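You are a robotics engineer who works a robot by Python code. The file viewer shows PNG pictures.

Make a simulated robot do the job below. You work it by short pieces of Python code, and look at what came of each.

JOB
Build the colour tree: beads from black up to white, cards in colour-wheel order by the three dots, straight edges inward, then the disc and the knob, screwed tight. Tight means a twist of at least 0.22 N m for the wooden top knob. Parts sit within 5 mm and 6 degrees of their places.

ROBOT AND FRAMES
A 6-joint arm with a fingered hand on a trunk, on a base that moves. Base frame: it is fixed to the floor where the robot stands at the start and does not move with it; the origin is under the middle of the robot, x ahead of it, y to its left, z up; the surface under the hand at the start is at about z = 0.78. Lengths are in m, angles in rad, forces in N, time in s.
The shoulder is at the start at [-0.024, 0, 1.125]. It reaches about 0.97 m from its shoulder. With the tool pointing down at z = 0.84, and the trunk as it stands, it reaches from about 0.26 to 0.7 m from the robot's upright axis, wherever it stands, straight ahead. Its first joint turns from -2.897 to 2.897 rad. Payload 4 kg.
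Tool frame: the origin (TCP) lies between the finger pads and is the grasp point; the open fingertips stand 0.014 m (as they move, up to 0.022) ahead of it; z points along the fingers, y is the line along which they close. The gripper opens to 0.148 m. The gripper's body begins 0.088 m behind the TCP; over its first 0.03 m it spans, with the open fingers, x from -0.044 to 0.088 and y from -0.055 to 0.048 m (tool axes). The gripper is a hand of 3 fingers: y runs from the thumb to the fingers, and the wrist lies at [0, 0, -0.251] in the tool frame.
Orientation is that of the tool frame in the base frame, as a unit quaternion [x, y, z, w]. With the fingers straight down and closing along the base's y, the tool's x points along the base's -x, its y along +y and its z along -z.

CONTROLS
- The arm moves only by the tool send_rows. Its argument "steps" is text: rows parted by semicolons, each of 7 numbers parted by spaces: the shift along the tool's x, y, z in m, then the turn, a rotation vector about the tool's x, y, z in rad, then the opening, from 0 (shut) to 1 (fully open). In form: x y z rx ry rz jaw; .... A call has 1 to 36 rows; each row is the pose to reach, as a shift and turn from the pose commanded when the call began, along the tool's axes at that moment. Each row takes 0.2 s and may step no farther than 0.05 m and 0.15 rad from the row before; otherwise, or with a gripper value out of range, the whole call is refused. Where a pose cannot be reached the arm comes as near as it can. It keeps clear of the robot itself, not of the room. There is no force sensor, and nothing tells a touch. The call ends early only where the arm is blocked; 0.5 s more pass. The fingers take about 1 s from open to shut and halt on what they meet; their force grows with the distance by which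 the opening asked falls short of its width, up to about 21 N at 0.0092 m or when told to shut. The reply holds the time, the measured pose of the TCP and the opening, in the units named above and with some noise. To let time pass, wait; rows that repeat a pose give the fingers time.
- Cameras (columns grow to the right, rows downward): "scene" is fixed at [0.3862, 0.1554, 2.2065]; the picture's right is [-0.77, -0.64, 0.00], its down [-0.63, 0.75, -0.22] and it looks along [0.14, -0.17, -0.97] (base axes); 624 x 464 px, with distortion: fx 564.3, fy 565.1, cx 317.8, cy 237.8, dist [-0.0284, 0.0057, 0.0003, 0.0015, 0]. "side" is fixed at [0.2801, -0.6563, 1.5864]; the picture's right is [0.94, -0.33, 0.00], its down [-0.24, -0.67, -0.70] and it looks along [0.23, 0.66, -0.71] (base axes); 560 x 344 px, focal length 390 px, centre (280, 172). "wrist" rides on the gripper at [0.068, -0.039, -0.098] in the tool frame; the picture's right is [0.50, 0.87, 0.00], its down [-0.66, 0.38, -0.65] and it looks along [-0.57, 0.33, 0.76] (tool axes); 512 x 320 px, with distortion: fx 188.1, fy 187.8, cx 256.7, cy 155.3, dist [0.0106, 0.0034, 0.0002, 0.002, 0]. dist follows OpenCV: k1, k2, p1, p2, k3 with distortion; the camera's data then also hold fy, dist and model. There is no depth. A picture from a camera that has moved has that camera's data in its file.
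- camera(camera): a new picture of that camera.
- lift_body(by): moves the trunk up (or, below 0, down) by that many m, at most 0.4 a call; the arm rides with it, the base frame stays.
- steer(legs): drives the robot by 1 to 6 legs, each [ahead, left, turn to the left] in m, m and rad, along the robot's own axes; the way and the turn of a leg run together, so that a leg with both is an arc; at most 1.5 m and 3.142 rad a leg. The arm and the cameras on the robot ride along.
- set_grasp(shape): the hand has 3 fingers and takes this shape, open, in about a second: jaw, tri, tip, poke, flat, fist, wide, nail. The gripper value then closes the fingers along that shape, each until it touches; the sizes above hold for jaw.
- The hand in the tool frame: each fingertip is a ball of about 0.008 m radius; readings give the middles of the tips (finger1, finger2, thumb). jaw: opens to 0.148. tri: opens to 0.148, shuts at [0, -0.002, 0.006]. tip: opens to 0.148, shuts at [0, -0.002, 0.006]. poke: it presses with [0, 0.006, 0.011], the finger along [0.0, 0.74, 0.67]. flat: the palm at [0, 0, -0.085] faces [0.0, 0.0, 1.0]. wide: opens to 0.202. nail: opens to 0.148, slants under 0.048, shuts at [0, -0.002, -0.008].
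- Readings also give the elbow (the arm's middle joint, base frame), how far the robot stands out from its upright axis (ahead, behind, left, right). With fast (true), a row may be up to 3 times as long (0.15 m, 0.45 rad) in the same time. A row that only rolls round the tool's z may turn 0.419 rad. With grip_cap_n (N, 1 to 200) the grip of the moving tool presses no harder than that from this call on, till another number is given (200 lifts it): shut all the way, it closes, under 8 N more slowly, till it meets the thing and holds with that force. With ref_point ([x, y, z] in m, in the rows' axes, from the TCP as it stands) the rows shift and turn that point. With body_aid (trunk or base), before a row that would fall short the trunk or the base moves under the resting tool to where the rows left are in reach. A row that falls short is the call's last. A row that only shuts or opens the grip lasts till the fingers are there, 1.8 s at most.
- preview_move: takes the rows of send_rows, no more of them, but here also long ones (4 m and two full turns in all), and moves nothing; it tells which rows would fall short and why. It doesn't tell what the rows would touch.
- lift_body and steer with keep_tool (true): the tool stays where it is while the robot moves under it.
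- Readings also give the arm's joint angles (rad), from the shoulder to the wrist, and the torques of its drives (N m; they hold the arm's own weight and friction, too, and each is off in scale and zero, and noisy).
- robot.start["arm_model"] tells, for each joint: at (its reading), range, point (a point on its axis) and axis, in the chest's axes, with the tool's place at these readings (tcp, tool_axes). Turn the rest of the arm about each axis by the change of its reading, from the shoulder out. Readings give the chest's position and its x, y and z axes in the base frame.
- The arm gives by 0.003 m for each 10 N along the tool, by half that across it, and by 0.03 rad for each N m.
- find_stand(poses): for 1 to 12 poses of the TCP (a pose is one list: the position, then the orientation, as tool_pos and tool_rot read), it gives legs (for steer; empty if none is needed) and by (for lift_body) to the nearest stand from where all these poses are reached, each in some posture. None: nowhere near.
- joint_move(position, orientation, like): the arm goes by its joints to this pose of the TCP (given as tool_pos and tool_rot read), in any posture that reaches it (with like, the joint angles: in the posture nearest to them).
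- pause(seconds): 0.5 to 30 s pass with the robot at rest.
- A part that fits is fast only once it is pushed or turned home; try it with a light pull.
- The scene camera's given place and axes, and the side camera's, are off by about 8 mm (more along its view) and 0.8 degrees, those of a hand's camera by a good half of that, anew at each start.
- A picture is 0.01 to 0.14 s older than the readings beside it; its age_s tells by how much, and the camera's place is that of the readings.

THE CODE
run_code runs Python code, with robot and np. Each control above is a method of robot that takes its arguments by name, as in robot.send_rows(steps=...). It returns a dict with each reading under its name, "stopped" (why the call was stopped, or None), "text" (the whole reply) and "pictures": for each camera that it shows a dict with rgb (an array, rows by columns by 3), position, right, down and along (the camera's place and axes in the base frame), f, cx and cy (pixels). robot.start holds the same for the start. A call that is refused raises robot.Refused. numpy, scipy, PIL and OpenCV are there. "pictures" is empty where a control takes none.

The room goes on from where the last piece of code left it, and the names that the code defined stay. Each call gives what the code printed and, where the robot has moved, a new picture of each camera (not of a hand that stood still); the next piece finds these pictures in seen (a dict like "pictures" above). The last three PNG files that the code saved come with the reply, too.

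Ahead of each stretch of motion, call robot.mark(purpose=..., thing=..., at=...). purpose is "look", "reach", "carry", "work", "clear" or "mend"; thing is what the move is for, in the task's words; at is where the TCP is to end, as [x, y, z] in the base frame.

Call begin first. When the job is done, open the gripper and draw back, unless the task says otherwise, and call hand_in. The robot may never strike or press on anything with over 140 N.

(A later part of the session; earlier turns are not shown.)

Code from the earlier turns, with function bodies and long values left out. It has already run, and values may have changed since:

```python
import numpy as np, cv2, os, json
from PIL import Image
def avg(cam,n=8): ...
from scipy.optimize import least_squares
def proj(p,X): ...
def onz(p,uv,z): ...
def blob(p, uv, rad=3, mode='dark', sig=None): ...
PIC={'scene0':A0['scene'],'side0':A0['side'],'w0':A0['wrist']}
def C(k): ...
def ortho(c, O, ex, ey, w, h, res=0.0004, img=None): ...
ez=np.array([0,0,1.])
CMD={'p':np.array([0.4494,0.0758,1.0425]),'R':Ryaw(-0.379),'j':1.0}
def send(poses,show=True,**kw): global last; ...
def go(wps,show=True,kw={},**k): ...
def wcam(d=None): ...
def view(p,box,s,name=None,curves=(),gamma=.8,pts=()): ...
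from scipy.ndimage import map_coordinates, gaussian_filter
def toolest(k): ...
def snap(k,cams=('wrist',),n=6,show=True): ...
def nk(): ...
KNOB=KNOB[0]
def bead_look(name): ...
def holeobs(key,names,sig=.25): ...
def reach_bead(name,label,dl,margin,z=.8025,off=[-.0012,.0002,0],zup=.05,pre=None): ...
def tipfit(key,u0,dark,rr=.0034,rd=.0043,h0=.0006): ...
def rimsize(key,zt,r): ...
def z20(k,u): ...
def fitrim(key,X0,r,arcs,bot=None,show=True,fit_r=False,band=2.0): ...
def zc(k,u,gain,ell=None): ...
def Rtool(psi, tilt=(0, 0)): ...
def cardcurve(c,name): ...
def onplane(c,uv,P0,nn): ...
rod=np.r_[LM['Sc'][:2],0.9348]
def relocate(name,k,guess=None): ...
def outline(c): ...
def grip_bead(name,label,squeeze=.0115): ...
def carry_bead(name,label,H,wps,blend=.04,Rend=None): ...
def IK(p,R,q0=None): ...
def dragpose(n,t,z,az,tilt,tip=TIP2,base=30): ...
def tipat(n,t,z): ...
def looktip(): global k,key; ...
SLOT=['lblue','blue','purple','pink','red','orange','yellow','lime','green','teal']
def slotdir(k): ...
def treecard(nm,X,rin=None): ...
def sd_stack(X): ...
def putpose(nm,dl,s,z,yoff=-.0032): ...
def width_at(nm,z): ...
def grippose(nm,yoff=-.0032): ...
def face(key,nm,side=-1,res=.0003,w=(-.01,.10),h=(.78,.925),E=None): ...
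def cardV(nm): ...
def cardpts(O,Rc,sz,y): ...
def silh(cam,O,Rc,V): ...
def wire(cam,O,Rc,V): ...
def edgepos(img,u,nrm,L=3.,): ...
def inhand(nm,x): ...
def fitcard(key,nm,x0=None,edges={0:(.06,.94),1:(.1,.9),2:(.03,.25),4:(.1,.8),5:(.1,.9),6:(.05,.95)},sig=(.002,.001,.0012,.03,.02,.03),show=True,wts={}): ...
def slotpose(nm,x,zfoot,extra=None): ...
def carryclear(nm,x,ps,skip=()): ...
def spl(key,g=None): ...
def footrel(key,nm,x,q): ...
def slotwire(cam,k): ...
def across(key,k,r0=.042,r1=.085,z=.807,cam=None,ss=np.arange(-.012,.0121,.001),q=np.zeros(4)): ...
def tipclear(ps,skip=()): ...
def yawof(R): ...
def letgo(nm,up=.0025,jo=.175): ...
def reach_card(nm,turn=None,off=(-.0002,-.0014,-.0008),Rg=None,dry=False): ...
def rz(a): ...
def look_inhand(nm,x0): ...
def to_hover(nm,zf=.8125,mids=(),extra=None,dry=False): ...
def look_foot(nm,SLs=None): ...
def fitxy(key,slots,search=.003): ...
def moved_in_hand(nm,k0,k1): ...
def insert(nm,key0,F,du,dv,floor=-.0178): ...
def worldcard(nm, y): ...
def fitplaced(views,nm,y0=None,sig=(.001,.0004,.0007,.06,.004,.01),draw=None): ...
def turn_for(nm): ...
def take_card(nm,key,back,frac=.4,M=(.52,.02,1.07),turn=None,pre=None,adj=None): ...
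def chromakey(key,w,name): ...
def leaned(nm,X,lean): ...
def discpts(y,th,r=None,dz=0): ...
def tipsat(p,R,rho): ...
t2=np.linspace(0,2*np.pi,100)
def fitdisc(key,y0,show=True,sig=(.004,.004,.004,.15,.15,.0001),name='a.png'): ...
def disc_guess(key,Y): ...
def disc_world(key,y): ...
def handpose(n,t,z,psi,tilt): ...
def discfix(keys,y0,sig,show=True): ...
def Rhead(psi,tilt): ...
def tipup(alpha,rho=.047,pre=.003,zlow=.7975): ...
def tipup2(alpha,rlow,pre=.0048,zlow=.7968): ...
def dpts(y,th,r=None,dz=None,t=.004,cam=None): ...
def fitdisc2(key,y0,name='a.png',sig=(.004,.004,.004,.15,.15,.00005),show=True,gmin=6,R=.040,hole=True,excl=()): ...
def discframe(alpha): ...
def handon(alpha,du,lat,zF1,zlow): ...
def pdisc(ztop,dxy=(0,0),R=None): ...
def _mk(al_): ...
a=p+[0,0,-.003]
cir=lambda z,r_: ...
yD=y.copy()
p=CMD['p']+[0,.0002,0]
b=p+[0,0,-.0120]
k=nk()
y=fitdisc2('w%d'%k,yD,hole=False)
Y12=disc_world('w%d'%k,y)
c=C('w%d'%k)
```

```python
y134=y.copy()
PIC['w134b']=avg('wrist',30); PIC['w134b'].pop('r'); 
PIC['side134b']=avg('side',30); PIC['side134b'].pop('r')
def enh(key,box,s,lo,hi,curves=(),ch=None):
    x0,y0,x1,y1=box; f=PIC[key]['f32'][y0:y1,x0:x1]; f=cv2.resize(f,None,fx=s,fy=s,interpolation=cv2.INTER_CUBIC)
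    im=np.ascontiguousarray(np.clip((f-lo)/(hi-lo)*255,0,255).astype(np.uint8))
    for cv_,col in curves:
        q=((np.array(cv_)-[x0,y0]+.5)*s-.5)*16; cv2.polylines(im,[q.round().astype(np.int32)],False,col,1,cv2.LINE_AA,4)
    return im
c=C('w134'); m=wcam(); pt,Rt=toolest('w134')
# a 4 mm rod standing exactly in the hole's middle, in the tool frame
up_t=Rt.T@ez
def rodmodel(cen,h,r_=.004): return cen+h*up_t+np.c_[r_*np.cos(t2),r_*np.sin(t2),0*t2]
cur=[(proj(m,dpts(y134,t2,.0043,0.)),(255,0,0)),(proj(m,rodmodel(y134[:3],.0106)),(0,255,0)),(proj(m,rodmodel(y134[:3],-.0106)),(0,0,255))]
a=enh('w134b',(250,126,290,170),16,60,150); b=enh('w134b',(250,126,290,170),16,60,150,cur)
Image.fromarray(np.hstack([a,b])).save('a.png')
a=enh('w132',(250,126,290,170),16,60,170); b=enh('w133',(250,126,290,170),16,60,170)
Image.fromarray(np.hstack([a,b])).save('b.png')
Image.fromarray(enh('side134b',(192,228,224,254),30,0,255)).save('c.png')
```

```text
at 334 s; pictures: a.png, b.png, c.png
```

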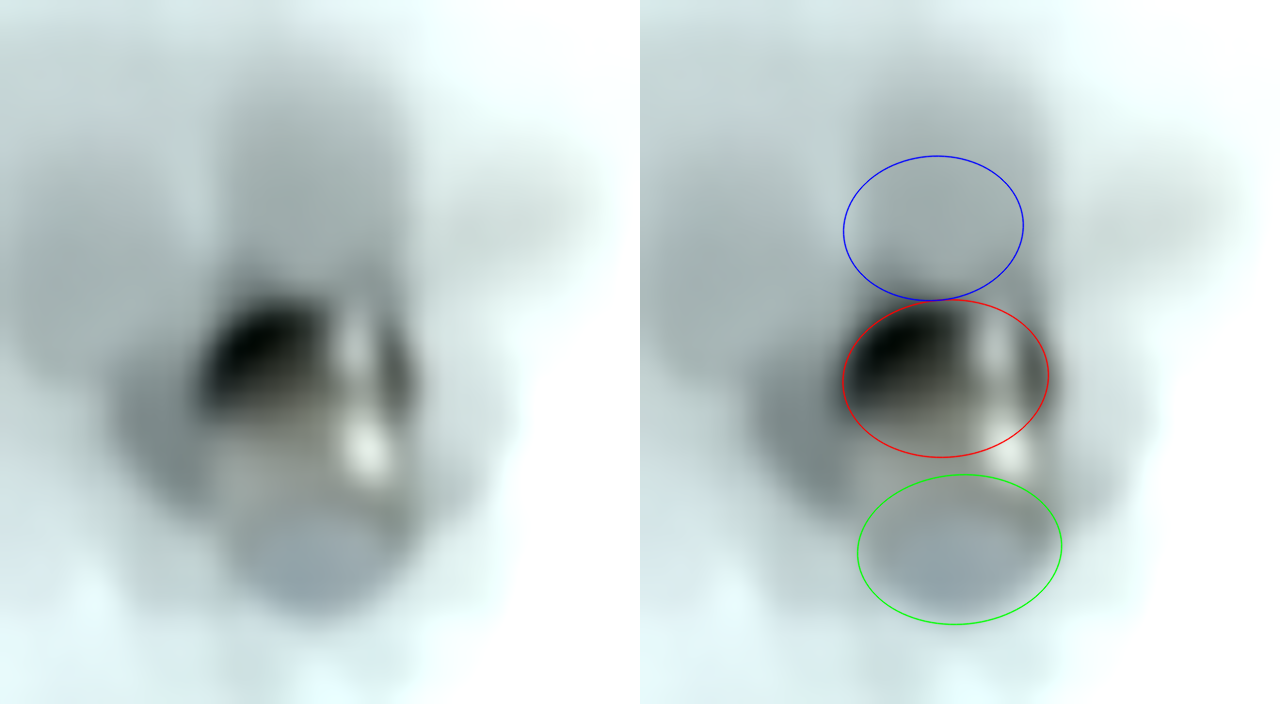

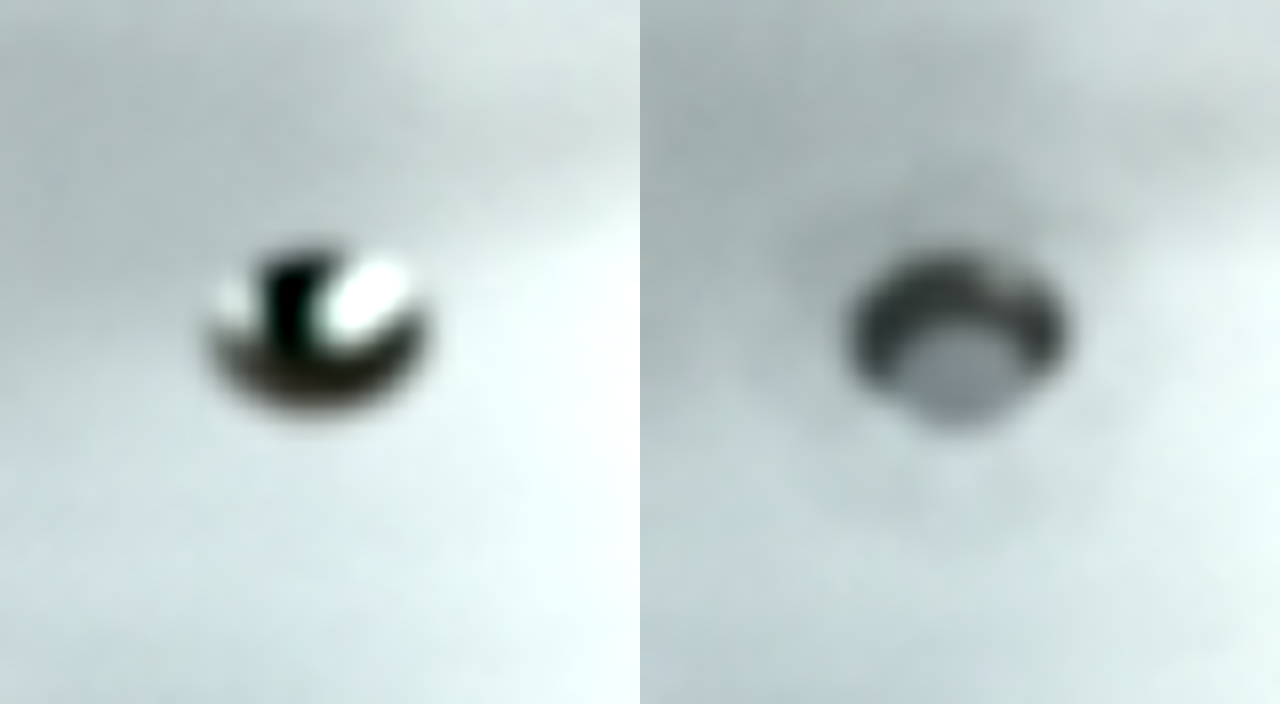

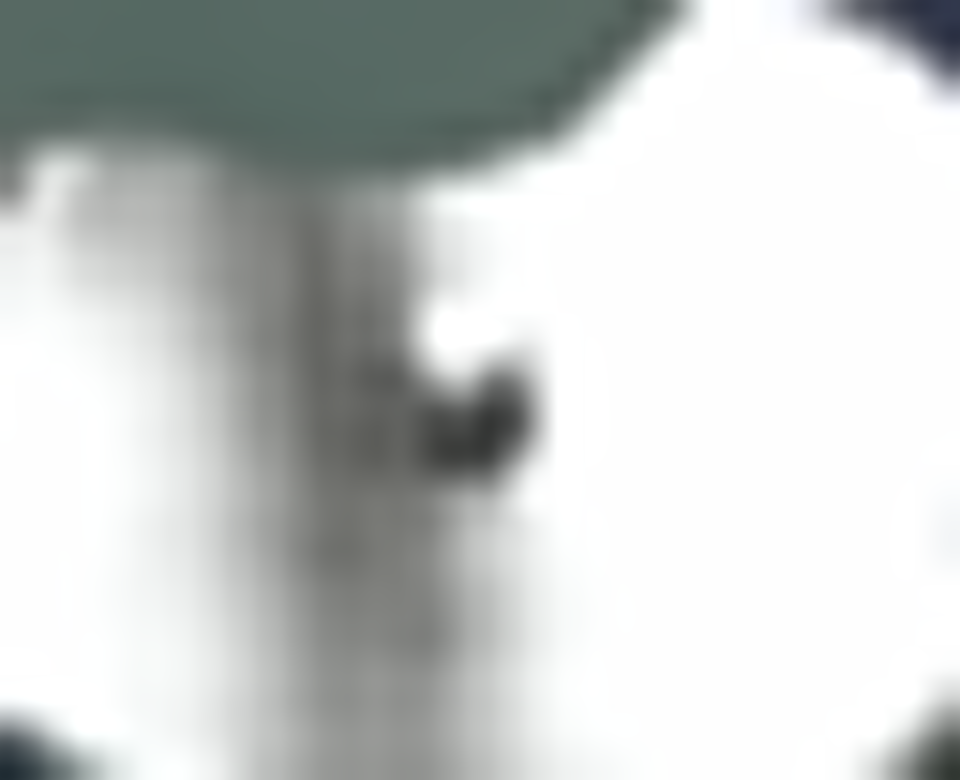

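```python
c=C('w134'); cur=[]
for nm in SLOT:
    O,Rc=worldcard(nm,np.zeros(6)); V=cardV(nm)
    cur+=[(proj(c,cardpts(O,Rc,np.linspace(V[4],V[5],8),0)),(255,255,255)),(proj(c,cardpts(O,Rc,np.linspace(V[5],V[6],8),0)),(255,255,255))]
    print(nm,V[5],proj(c,cardpts(O,Rc,[V[5]],0)).round(1))
Image.fromarray(enh('w134b',(170,20,380,215),6,0,230,cur)).save('a.png')
Image.fromarray(enh('w134b',(170,20,380,215),6,0,230)).save('b.png')
```

```text
lblue [0.0274 0.129 ] [[314.5 185.9]]
blue [0.0274 0.129 ] [[349.  156.8]]
purple [0.0274 0.129 ] [[361.9 110.1]]
pink [0.0274 0.129 ] [[331.  60.]]
red [0.0274 0.129 ] [[257.2  43.7]]
orange [0.0274 0.129 ] [[192.9  77.9]]
yellow [0.0274 0.129 ] [[175.8 129.9]]
lime [0.0274 0.129 ] [[195.2 170.3]]
green [0.0274 0.129 ] [[231.2 192.3]]
teal [0.0274 0.129 ] [[273.  197.3]]
at 334 s; pictures: a.png, b.png
```

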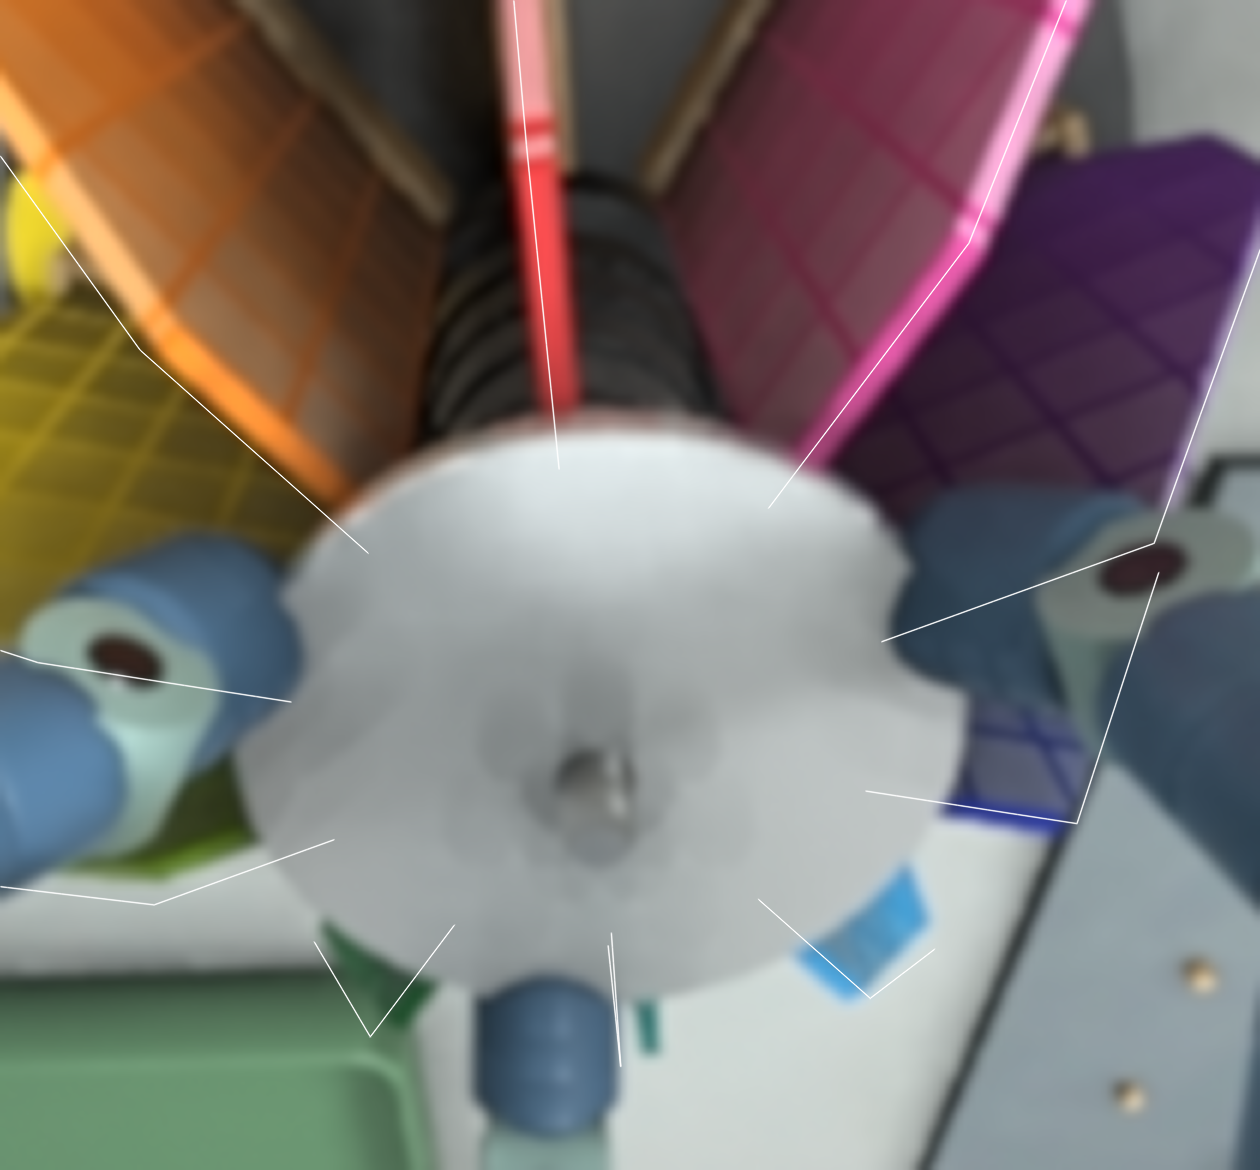

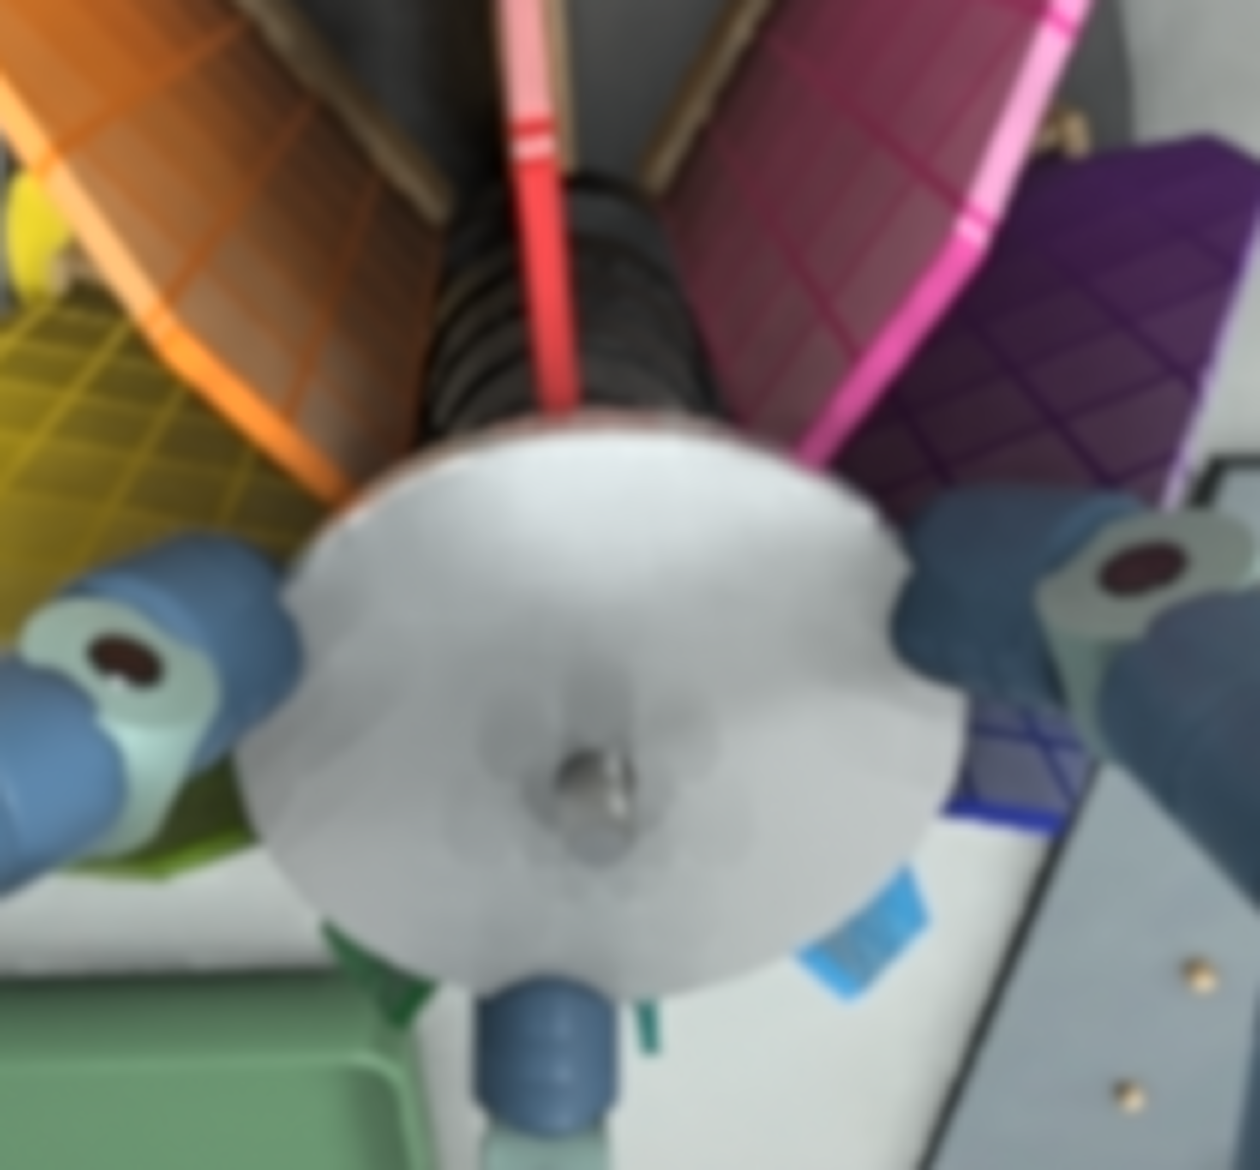

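```python
def sidefit(key,z,x0,rng=((-115,-45),(10,62)),R=.040):
    c=C(key); img=spl(key,.6); S=[]
    th=np.concatenate([np.radians(np.arange(a,b,3.)) for a,b in rng]); cen=np.array([x0[0],x0[1],z])
    P=lambda q,th:np.c_[q[0]+q[2]*np.cos(th),q[1]+q[2]*np.sin(th),z+0*th]
    q=np.r_[x0,R]; f=PIC[key]['f32'].mean(2)
    U=[];N=[]
    for u,u2 in zip(proj(c,P(q,th)),proj(c,P(q,th+.01))):
        t=(u2-u)/np.linalg.norm(u2-u); nr=np.array([t[1],-t[0]]); nr*=np.sign(nr@(u-proj(c,cen)[0]))
        s=np.linspace(-3,3,121); v=map_coordinates(f,[(u[1]+s*nr[1]),(u[0]+s*nr[0])],order=3); i=np.argmax(v<175); U.append(u+s[i]*nr); N.append(nr)
    U=np.array(U);N=np.array(N); res=lambda q:((proj(c,P(q,th))-U)*N).sum(1)
    q=least_squares(lambda q:np.r_[res(q)/.2,(q[2]-.0403)/.00003],q,loss='soft_l1',x_scale=.001).x
    print(key,'centre-rod',((q[:2]-rod[:2])*1e3).round(2),'rms %.2f'%res(q).std()); return view(PIC[key],(180,215,240,270),8,None,[proj(c,P(q,t2))],1.,U)
ims=[sidefit('side132',.9452,rod[:2]+[-.002,.001],((-95,-52),(12,60))),sidefit('side133',.9338,rod[:2],((-95,-52),(12,60))),sidefit('side134',.9242,rod[:2],((-95,-52),(12,60)))]
Image.fromarray(np.hstack(ims)).save('a.png')
cs=C('side132'); us=blob(PIC['side132'],proj(cs,np.r_[rod[:2]+[-.002,.001],.9452])[0],2.6); print(us,((np.array(onz(cs,us,.9452)).ravel()-rod)*1e3).round(2))
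print([k_ for k_ in PIC if k_.startswith('side')])
Image.fromarray(np.hstack([view(PIC[kk],(197,230,219,256),24,None,[proj(C(kk),cir(.9348,.004)),proj(C(kk),cir(.917,.004))],1.) for kk in ['side125','side131']])).save('b.png')
```

```text
side132 centre-rod [-1.79  0.68] rms 0.19
side133 centre-rod [-0.29 -0.91] rms 0.24
side134 centre-rod [ 0.02 -0.04] rms 0.42
[205.0085 235.8103] [-2.16  0.63 10.4 ]
['side0', 'side1', 'side2', 'side3', 'side4', 'side5', 'side6', 'side8', 'side11', 'side13', 'side17', 'side21', 'side22', 'side26', 'side28', 'side29', 'side33', 'side37', 'side38', 'side39', 'side40', 'side41', 'side42', 'side43', 'side44', 'side45', 'side46', 'side48', 'side53', 'side54', 'side58', 'side60', 'side61', 'side62', 'side63', 'side64', 'side65', 'side66', 'side68', 'side70', 'side72', 'side73', 'side75', 'side77', 'side78', 'side80', 'side82', 'side83', 'side85', 'side87', 'side88', 'side90', 'side92', 'side93', 'side95', 'side96', 'side98', 'side99', 'side101', 'side103', 'side104', 'side106', 'side108', 'side109', 'side111', 'side113', 'side114', 'side117', 'side120', 'side121', 'side122', 'side125', 'side126', 'side127', 'side128', 'side129', 'side130', 'side131', 'side132', 'side133', 'side134', 'side134b']
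at 334 s; pictures: a.png, b.png
```

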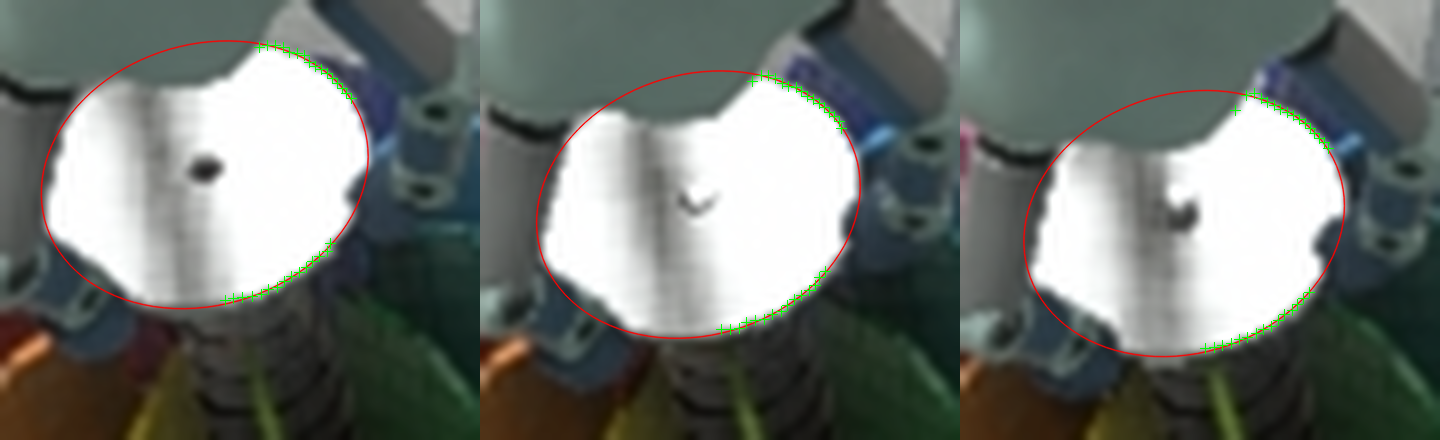

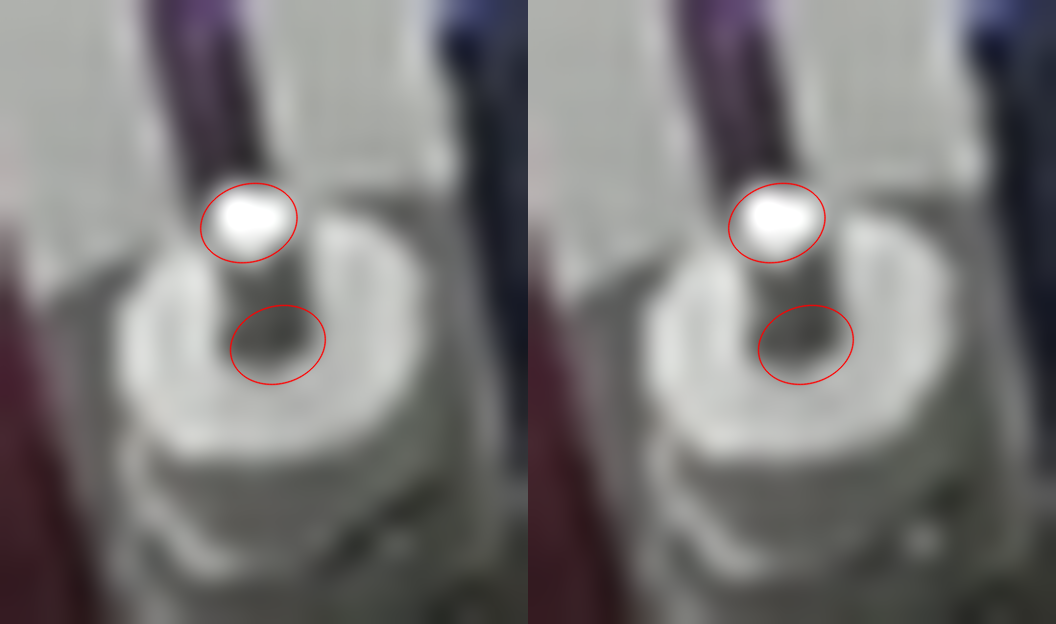

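```python
L_=[]
for kk in PIC:
    if kk[0]=='w' and kk[1:].isdigit() and 44<int(kk[1:])<122:
        c=C(kk); d=rod-c['position']; u=proj(c,rod)[0]
        if np.linalg.norm(d)<.17 and 30<u[0]<480 and 20<u[1]<300: L_.append((kk,np.linalg.norm(d),np.degrees(np.arctan2(np.hypot(*d[:2]),-d[2])),u))
for l in L_: print(l[0],round(l[1],3),round(l[2]),l[3].round())
tiles=[]
for kk,d,a_,u in L_[:40]:
    c=C(kk); u=proj(c,rod-[0,0,.009])[0]; im=view(PIC[kk],(u[0]-25,max(0,u[1]-25),u[0]+25,max(0,u[1]-25)+50),4,None,[],.9); im=cv2.resize(im,(200,200)); cv2.putText(im,kk,(2,14),0,.5,(255,0,0),1); tiles.append(im)
while len(tiles)%8: tiles.append(np.zeros((200,200,3),np.uint8))
Image.fromarray(np.vstack([np.hstack(tiles[i:i+8]) for i in range(0,len(tiles),8)])).save('a.png')
```

```text
w48 0.141 37 [260. 142.]
w49 0.127 41 [257. 156.]
w50 0.126 42 [257. 159.]
w51 0.122 43 [257. 162.]
w54 0.139 36 [258. 139.]
w55 0.121 42 [258. 156.]
w58 0.139 36 [261. 139.]
w59 0.123 42 [260. 160.]
w60 0.114 47 [260. 173.]
w64 0.102 24 [329.  68.]
w65 0.09 26 [327.  82.]
w66 0.079 31 [338.  94.]
w67 0.079 31 [337.  94.]
w70 0.102 24 [310.  86.]
w71 0.093 28 [314. 100.]
w72 0.081 32 [320. 113.]
w75 0.101 24 [307.  85.]
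w76 0.093 26 [314.  93.]
w77 0.083 32 [325. 108.]
w80 0.104 22 [314.  75.]
w81 0.094 25 [320.  82.]
w82 0.083 30 [334.  94.]
w85 0.105 23 [310.  83.]
w86 0.094 25 [314.  90.]
w87 0.082 30 [325. 104.]
w90 0.1 26 [310.  88.]
w91 0.091 27 [314.  90.]
w92 0.079 31 [321. 106.]
w95 0.102 24 [319.  76.]
w96 0.099 21 [310.  72.]
w97 0.09 22 [314.  73.]
w98 0.078 26 [323.  86.]
w101 0.1 25 [315.  84.]
w102 0.091 27 [321.  90.]
w103 0.079 31 [327. 102.]
w106 0.101 24 [325.  72.]
w107 0.091 27 [332.  82.]
w108 0.078 31 [342.  94.]
at 334 s; pictures: a.png
```

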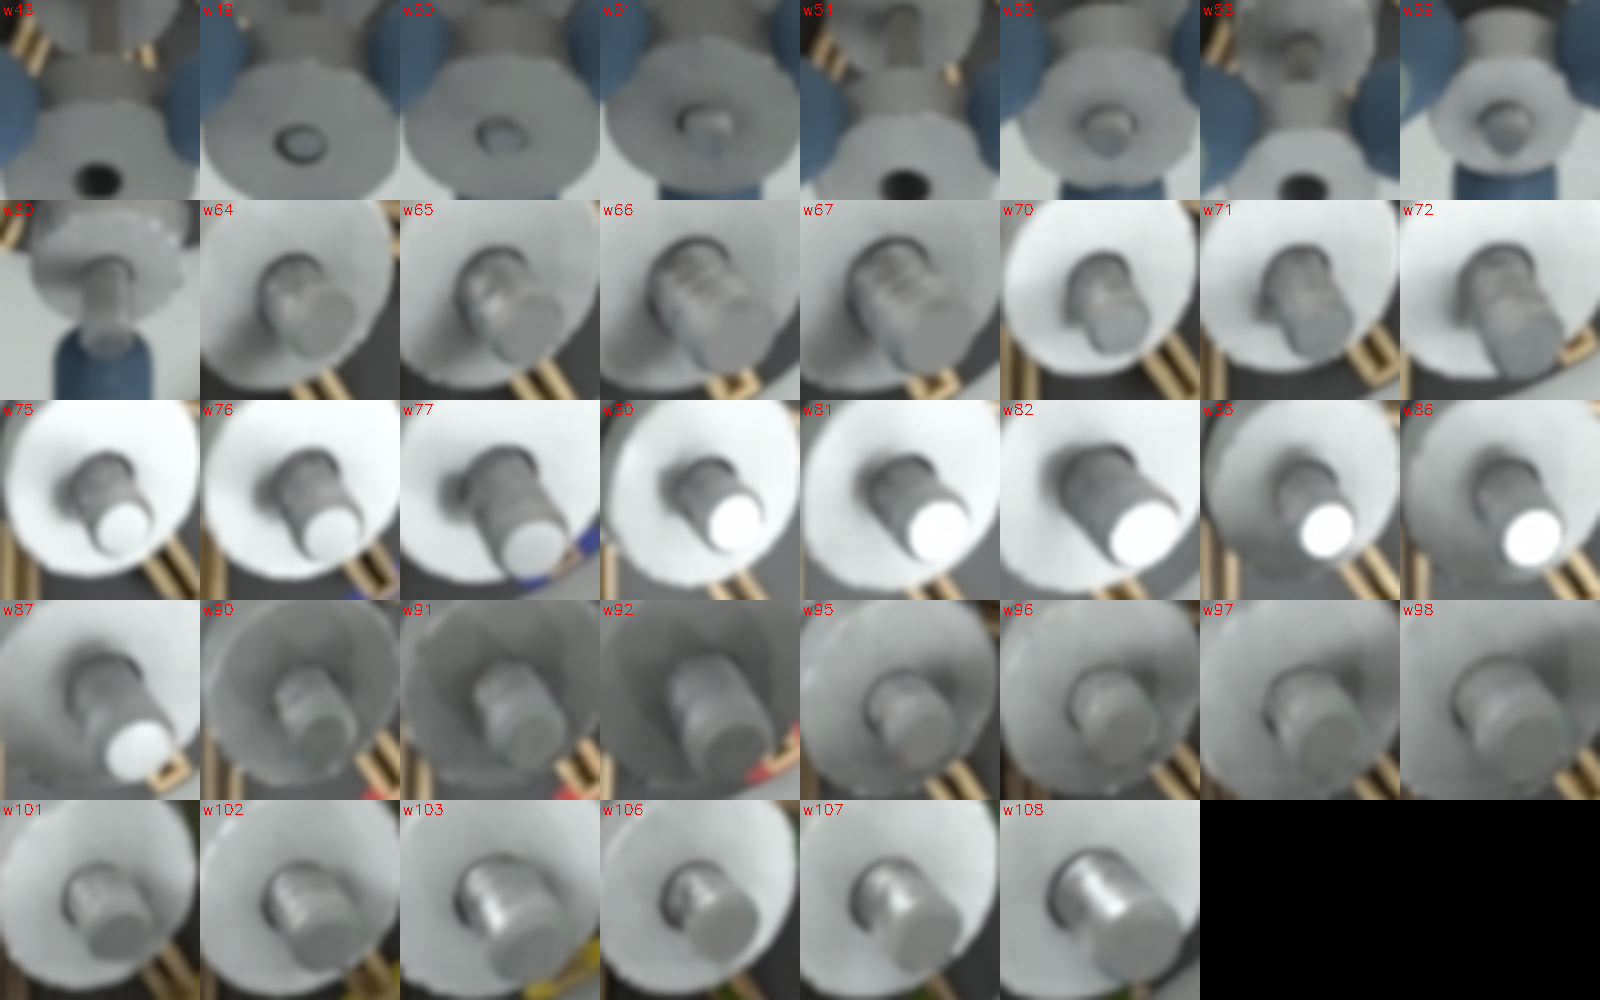

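```python
def circfit(keys,q0,gmin=6,rads=(3,1.5,1.5),shift=None,draw=None):
    q=np.array(q0,float); th=np.linspace(0,2*np.pi,72,endpoint=False)
    P=lambda q,th,kk:np.c_[q[0]+q[3]*np.cos(th),q[1]+q[3]*np.sin(th),q[2]+0*th]
    for rad in rads:
        S=[]
        for kk in keys:
            c=C(kk); img=spl(kk,.7); cen=proj(c,q[:3])[0]; T_=[];U=[];N=[]
            for t_,u,u2 in zip(th,proj(c,P(q,th,kk)),proj(c,P(q,th+.01,kk))):
                t=(u2-u)/np.linalg.norm(u2-u); nr=np.array([t[1],-t[0]]); nr*=np.sign(nr@(u-cen)); e,g=edgepos(img,u,nr,rad)
                if g>gmin: T_.append(t_);U.append(u+e*nr);N.append(nr)
            S.append((kk,c,np.array(T_),np.array(U),np.array(N)))
        res=lambda q:np.concatenate([((proj(c,P(q,T_,kk))-U)*N).sum(1) for kk,c,T_,U,N in S if len(T_)])
        q=least_squares(lambda q:res(q)/.5,q,loss='soft_l1',x_scale=.001).x
    return q,res(q).std()
ks=['w72','w75','w76','w77','w80','w81','w82','w85','w86','w87','w92','w103','w106','w107','w108','w66']
qt,e1=circfit(ks,np.r_[rod,.0034]); print('tip',(qt[:3]-rod)*1e3,qt[3]*1e3,e1)
qb,e2=circfit(ks,np.r_[rod[:2],.918,.013],rads=(4,3,1.5,1.5)); print('bead top',(qb[:3]-rod)*1e3,qb[3]*1e3,e2)
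tiles=[]
for kk in ks:
    c=C(kk); u=proj(c,rod-[0,0,.012])[0]; cc=lambda q:np.c_[q[0]+q[3]*np.cos(t2),q[1]+q[3]*np.sin(t2),q[2]+0*t2]
    tiles.append(view(PIC[kk],(u[0]-32,u[1]-32,int(u[0]-32)+64,int(u[1]-32)+64),5,None,[proj(c,cc(qt)),proj(c,cc(qb))],.9))
Image.fromarray(np.vstack([np.hstack(tiles[i:i+4]) for i in range(0,16,4)])).save('a.png')
```

```text
tip [-0.2473  0.3675  2.0002] 3.430475444635844 0.7137599062411002
bead top [ -0.857    0.1605 -13.4723] 12.94939291873114 0.5629936065855147
at 334 s; pictures: a.png
```

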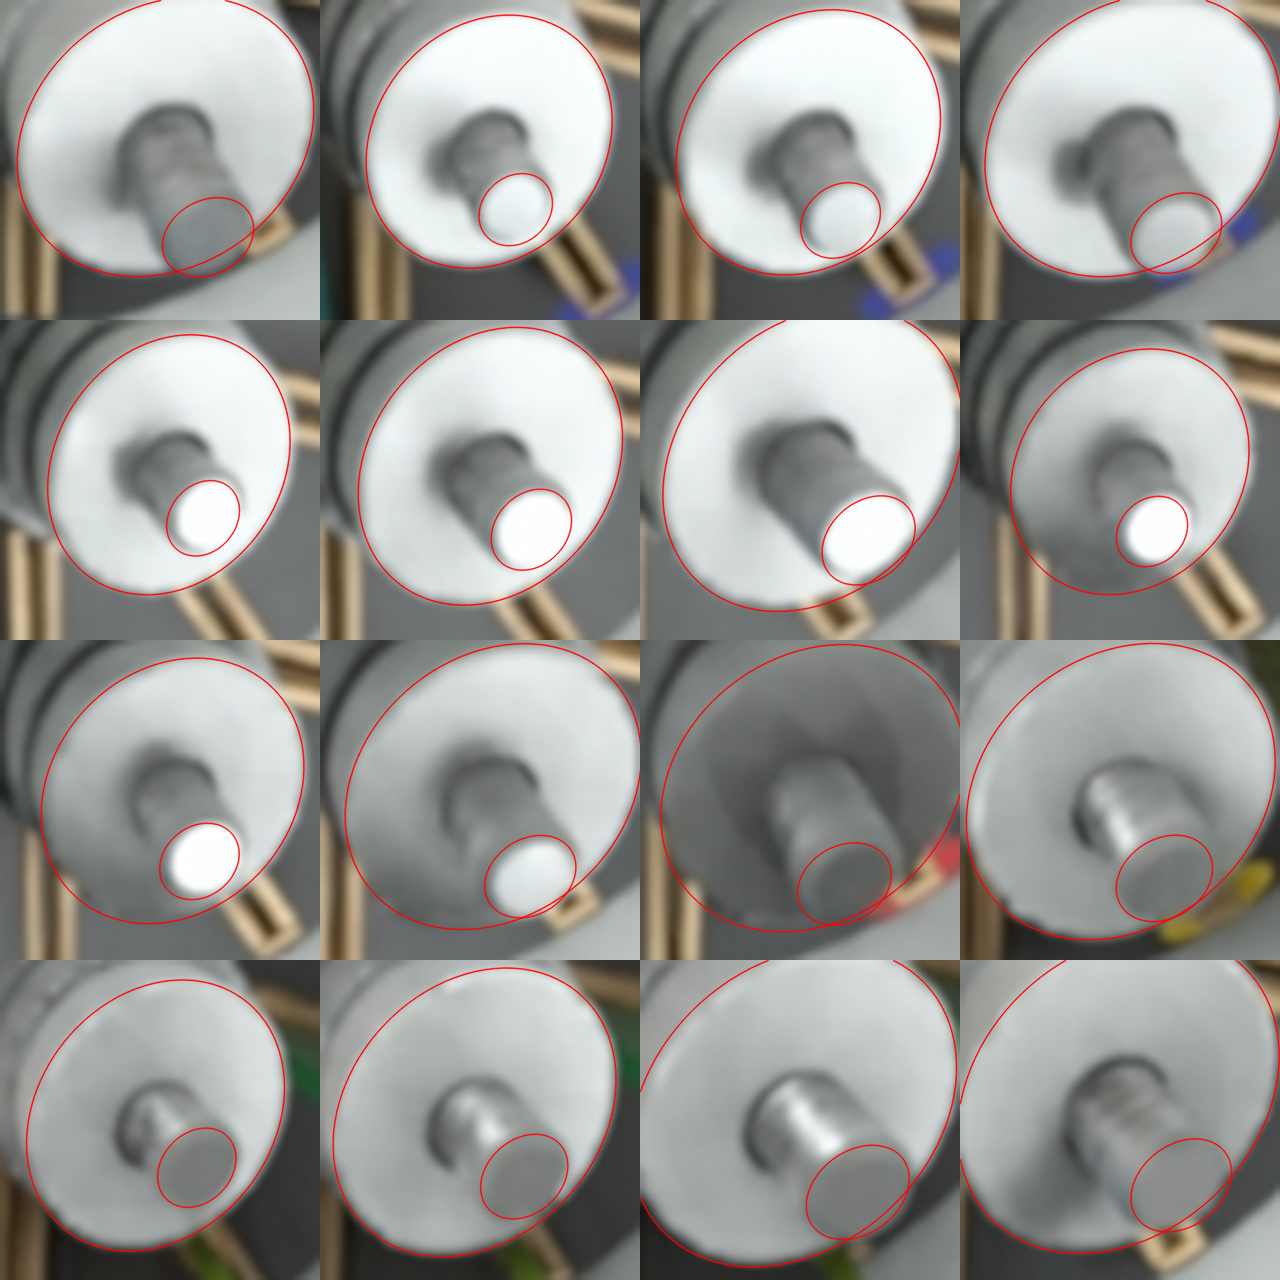

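```python
robot.mark(purpose='clear',thing='disc',at=[float(v) for v in CMD['p']])
r=send([(CMD['p'].copy(),CMD['R'].copy(),.112/.148)],grip_cap_n=200)
k=nk(); snap(k,('wrist','side'),n=12)
y=fitdisc2('w%d'%k,y134,hole=False); Y12=disc_world('w%d'%k,y); print(((Y12[:3]-rod)*1e3).round(2))
cur=[(proj(m,dpts(y,t2,.0043,0.)),(255,0,0)),(proj(m,rodmodel(y[:3],.0115,.0034)),(0,255,0))]
a=enh('w%d'%k,(250,126,290,170),16,60,170); b=enh('w%d'%k,(250,126,290,170),16,60,170,cur)
Image.fromarray(np.hstack([a,b])).save('b.png')
view(PIC['side%d'%k],(170,210,250,280),14,'c.png',[proj(C('side%d'%k),cir(.9255,.04))],1.)
```

```text
t=335.4 rows=1 cmd [ 0.2963 -0.1822  0.9275] read-cmd [-1.2 -1.6  0.6] rot [ 0.  0. -1.]
   grip 0.1111 tips [[0.0562, 0.0325, 0.006], [-0.0558, 0.0324, 0.0046], [0.0002, -0.0633, 0.0061]] tq [1.74, -15.13, 0.57, -5.3, -0.03, -0.11, 0.02] q [0.787, 0.412, 0.0, 1.998, 0.154, 0.642, -1.92] trunk [-0.275, 0.042]
fused-cmd [-1.4 -1.   0.3] [-1.6  0.8 -2.4]
w135 disc in tool [4.26 4.91 3.3 ] tilt [1.09 1.84] R 40.00 rh 4.30 top edge z at F1,F2,T [2.6, 4.8, 2.5] tip z [6.  4.6 6.1] tip dist [58.8 66.  68.3] rms 0.35 n 142+0
disc centre nt [ 0.3424 -0.0437  0.9245] tilt about n,t [-0.1  2.1] high side azimuth (n,t) -177 top z min/max 0.923 0.926
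[  0.4   -0.95 -10.26]
at 335 s; pictures: scene, wrist, side, a.png, b.png, c.png
```

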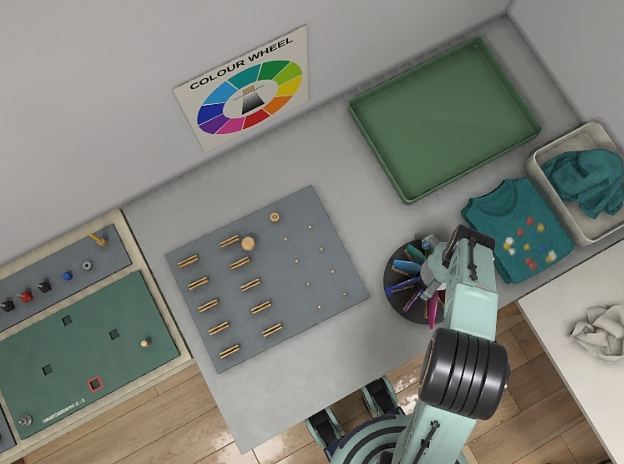

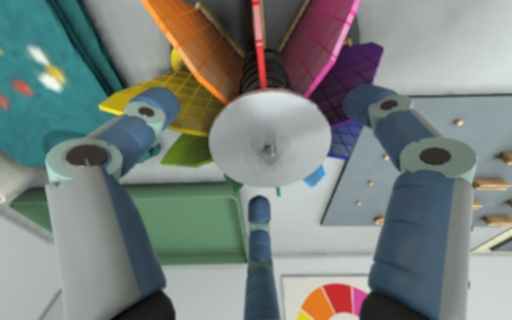

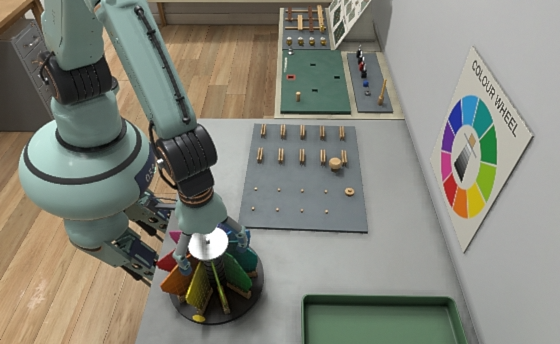

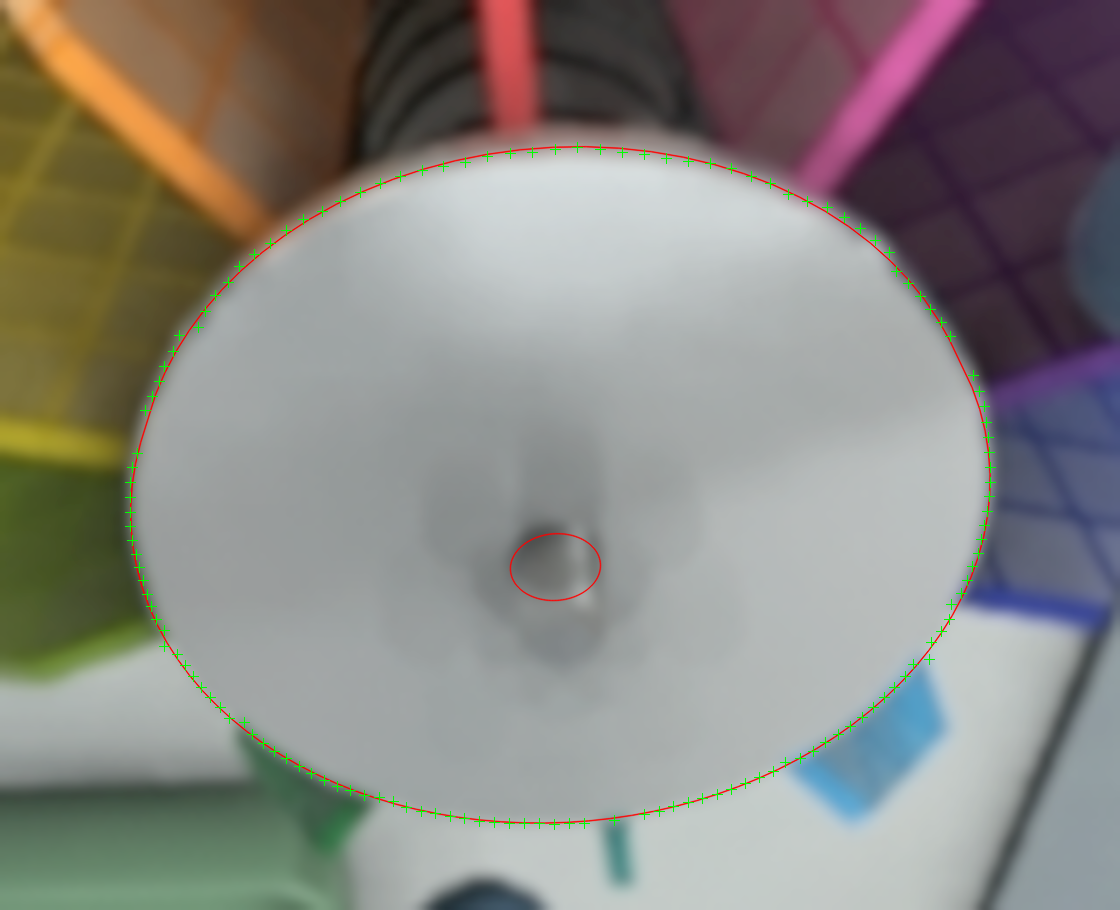

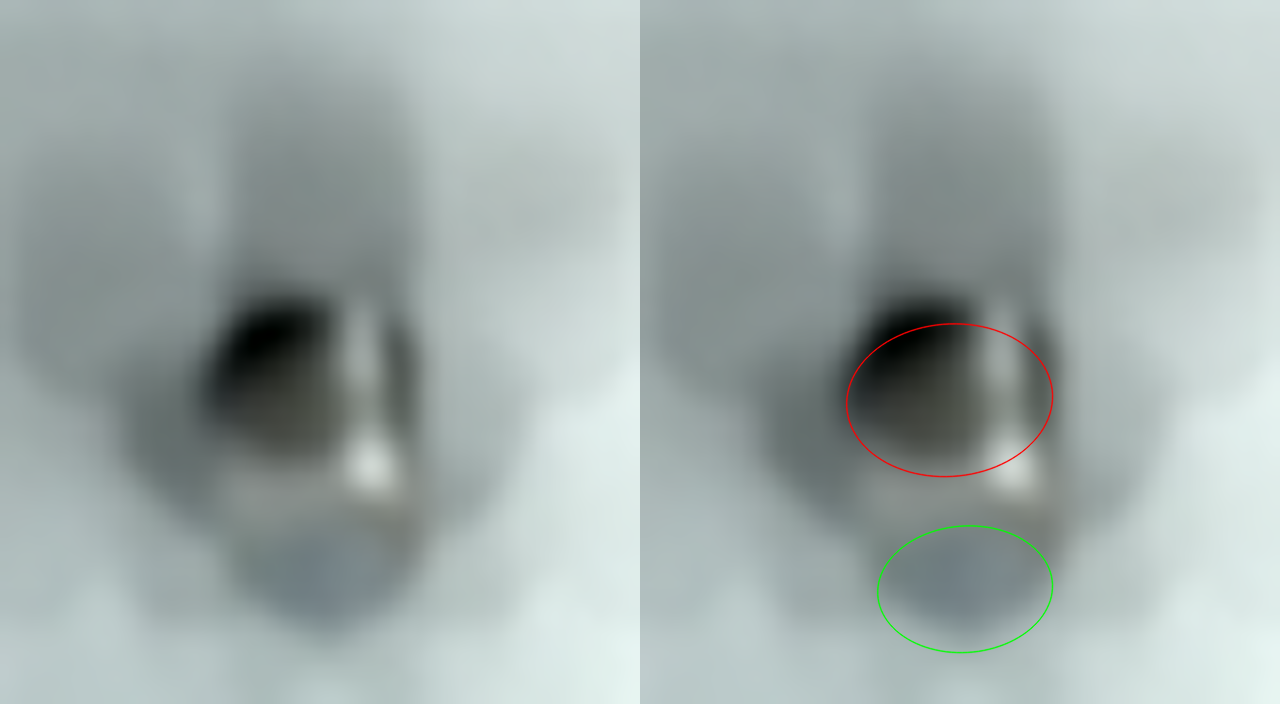

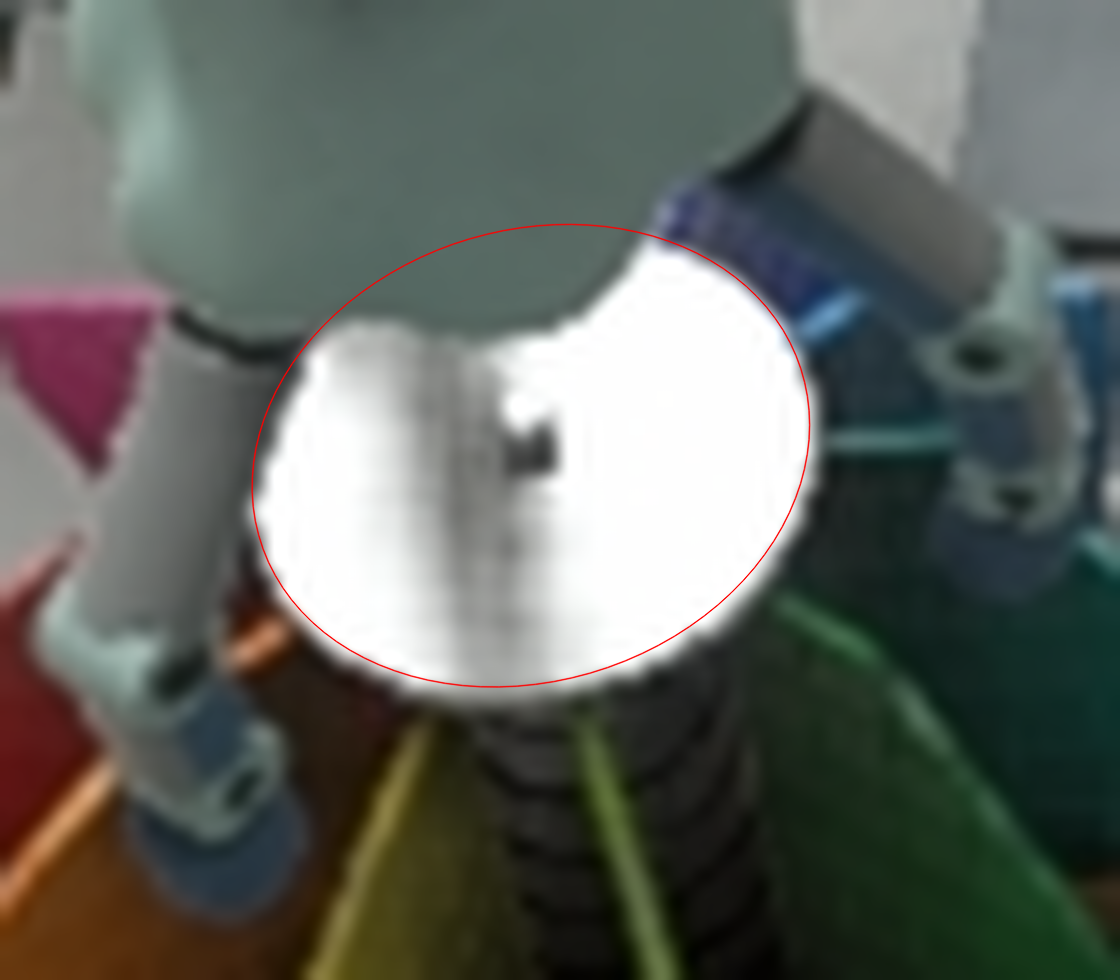

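```python
print(KNOB)
L_=[]
for kk in PIC:
    if kk[0]=='w' and kk[1:].isdigit():
        c=C(kk); d=np.array(KNOB)-c['position']; u=proj(c,np.array(KNOB))[0]
        if np.linalg.norm(d)<.27 and d@c['along']>0 and 20<u[0]<495 and 20<u[1]<305: L_.append((np.linalg.norm(d),kk,np.degrees(np.arctan2(np.hypot(*d[:2]),-d[2])),u))
L_.sort(key=lambda l:l[0]); tiles=[]
for d,kk,a_,u in L_[:32]:
    c=C(kk); u=proj(c,np.array(KNOB)-[0,0,.012])[0]; h=int(188*.04/d*1.2)
    Pm=np.array(KNOB)-[0,0,.012]; v_=Pm-c['position']; v_/=np.linalg.norm(v_); ex=np.cross(v_,ez); ex/=np.linalg.norm(ex); ey=np.cross(ex,v_)
    im=np.ascontiguousarray(np.clip(ortho(c,Pm,ex,ey,(-.035,.035),(-.035,.035),.00035),0,255).astype(np.uint8))[:200,:200]; im=np.ascontiguousarray(im)
    cv2.putText(im,'%s %.2f %d'%(kk,d,a_),(2,14),0,.45,(255,0,0),1); tiles.append(im)
while len(tiles)%8: tiles.append(np.zeros((200,200,3),np.uint8))
Image.fromarray(np.vstack([np.hstack(tiles[i:i+8]) for i in range(0,len(tiles),8)])).save('a.png')
```

```text
[0.6987 0.0456 0.8196]
at 335 s; pictures: a.png
```

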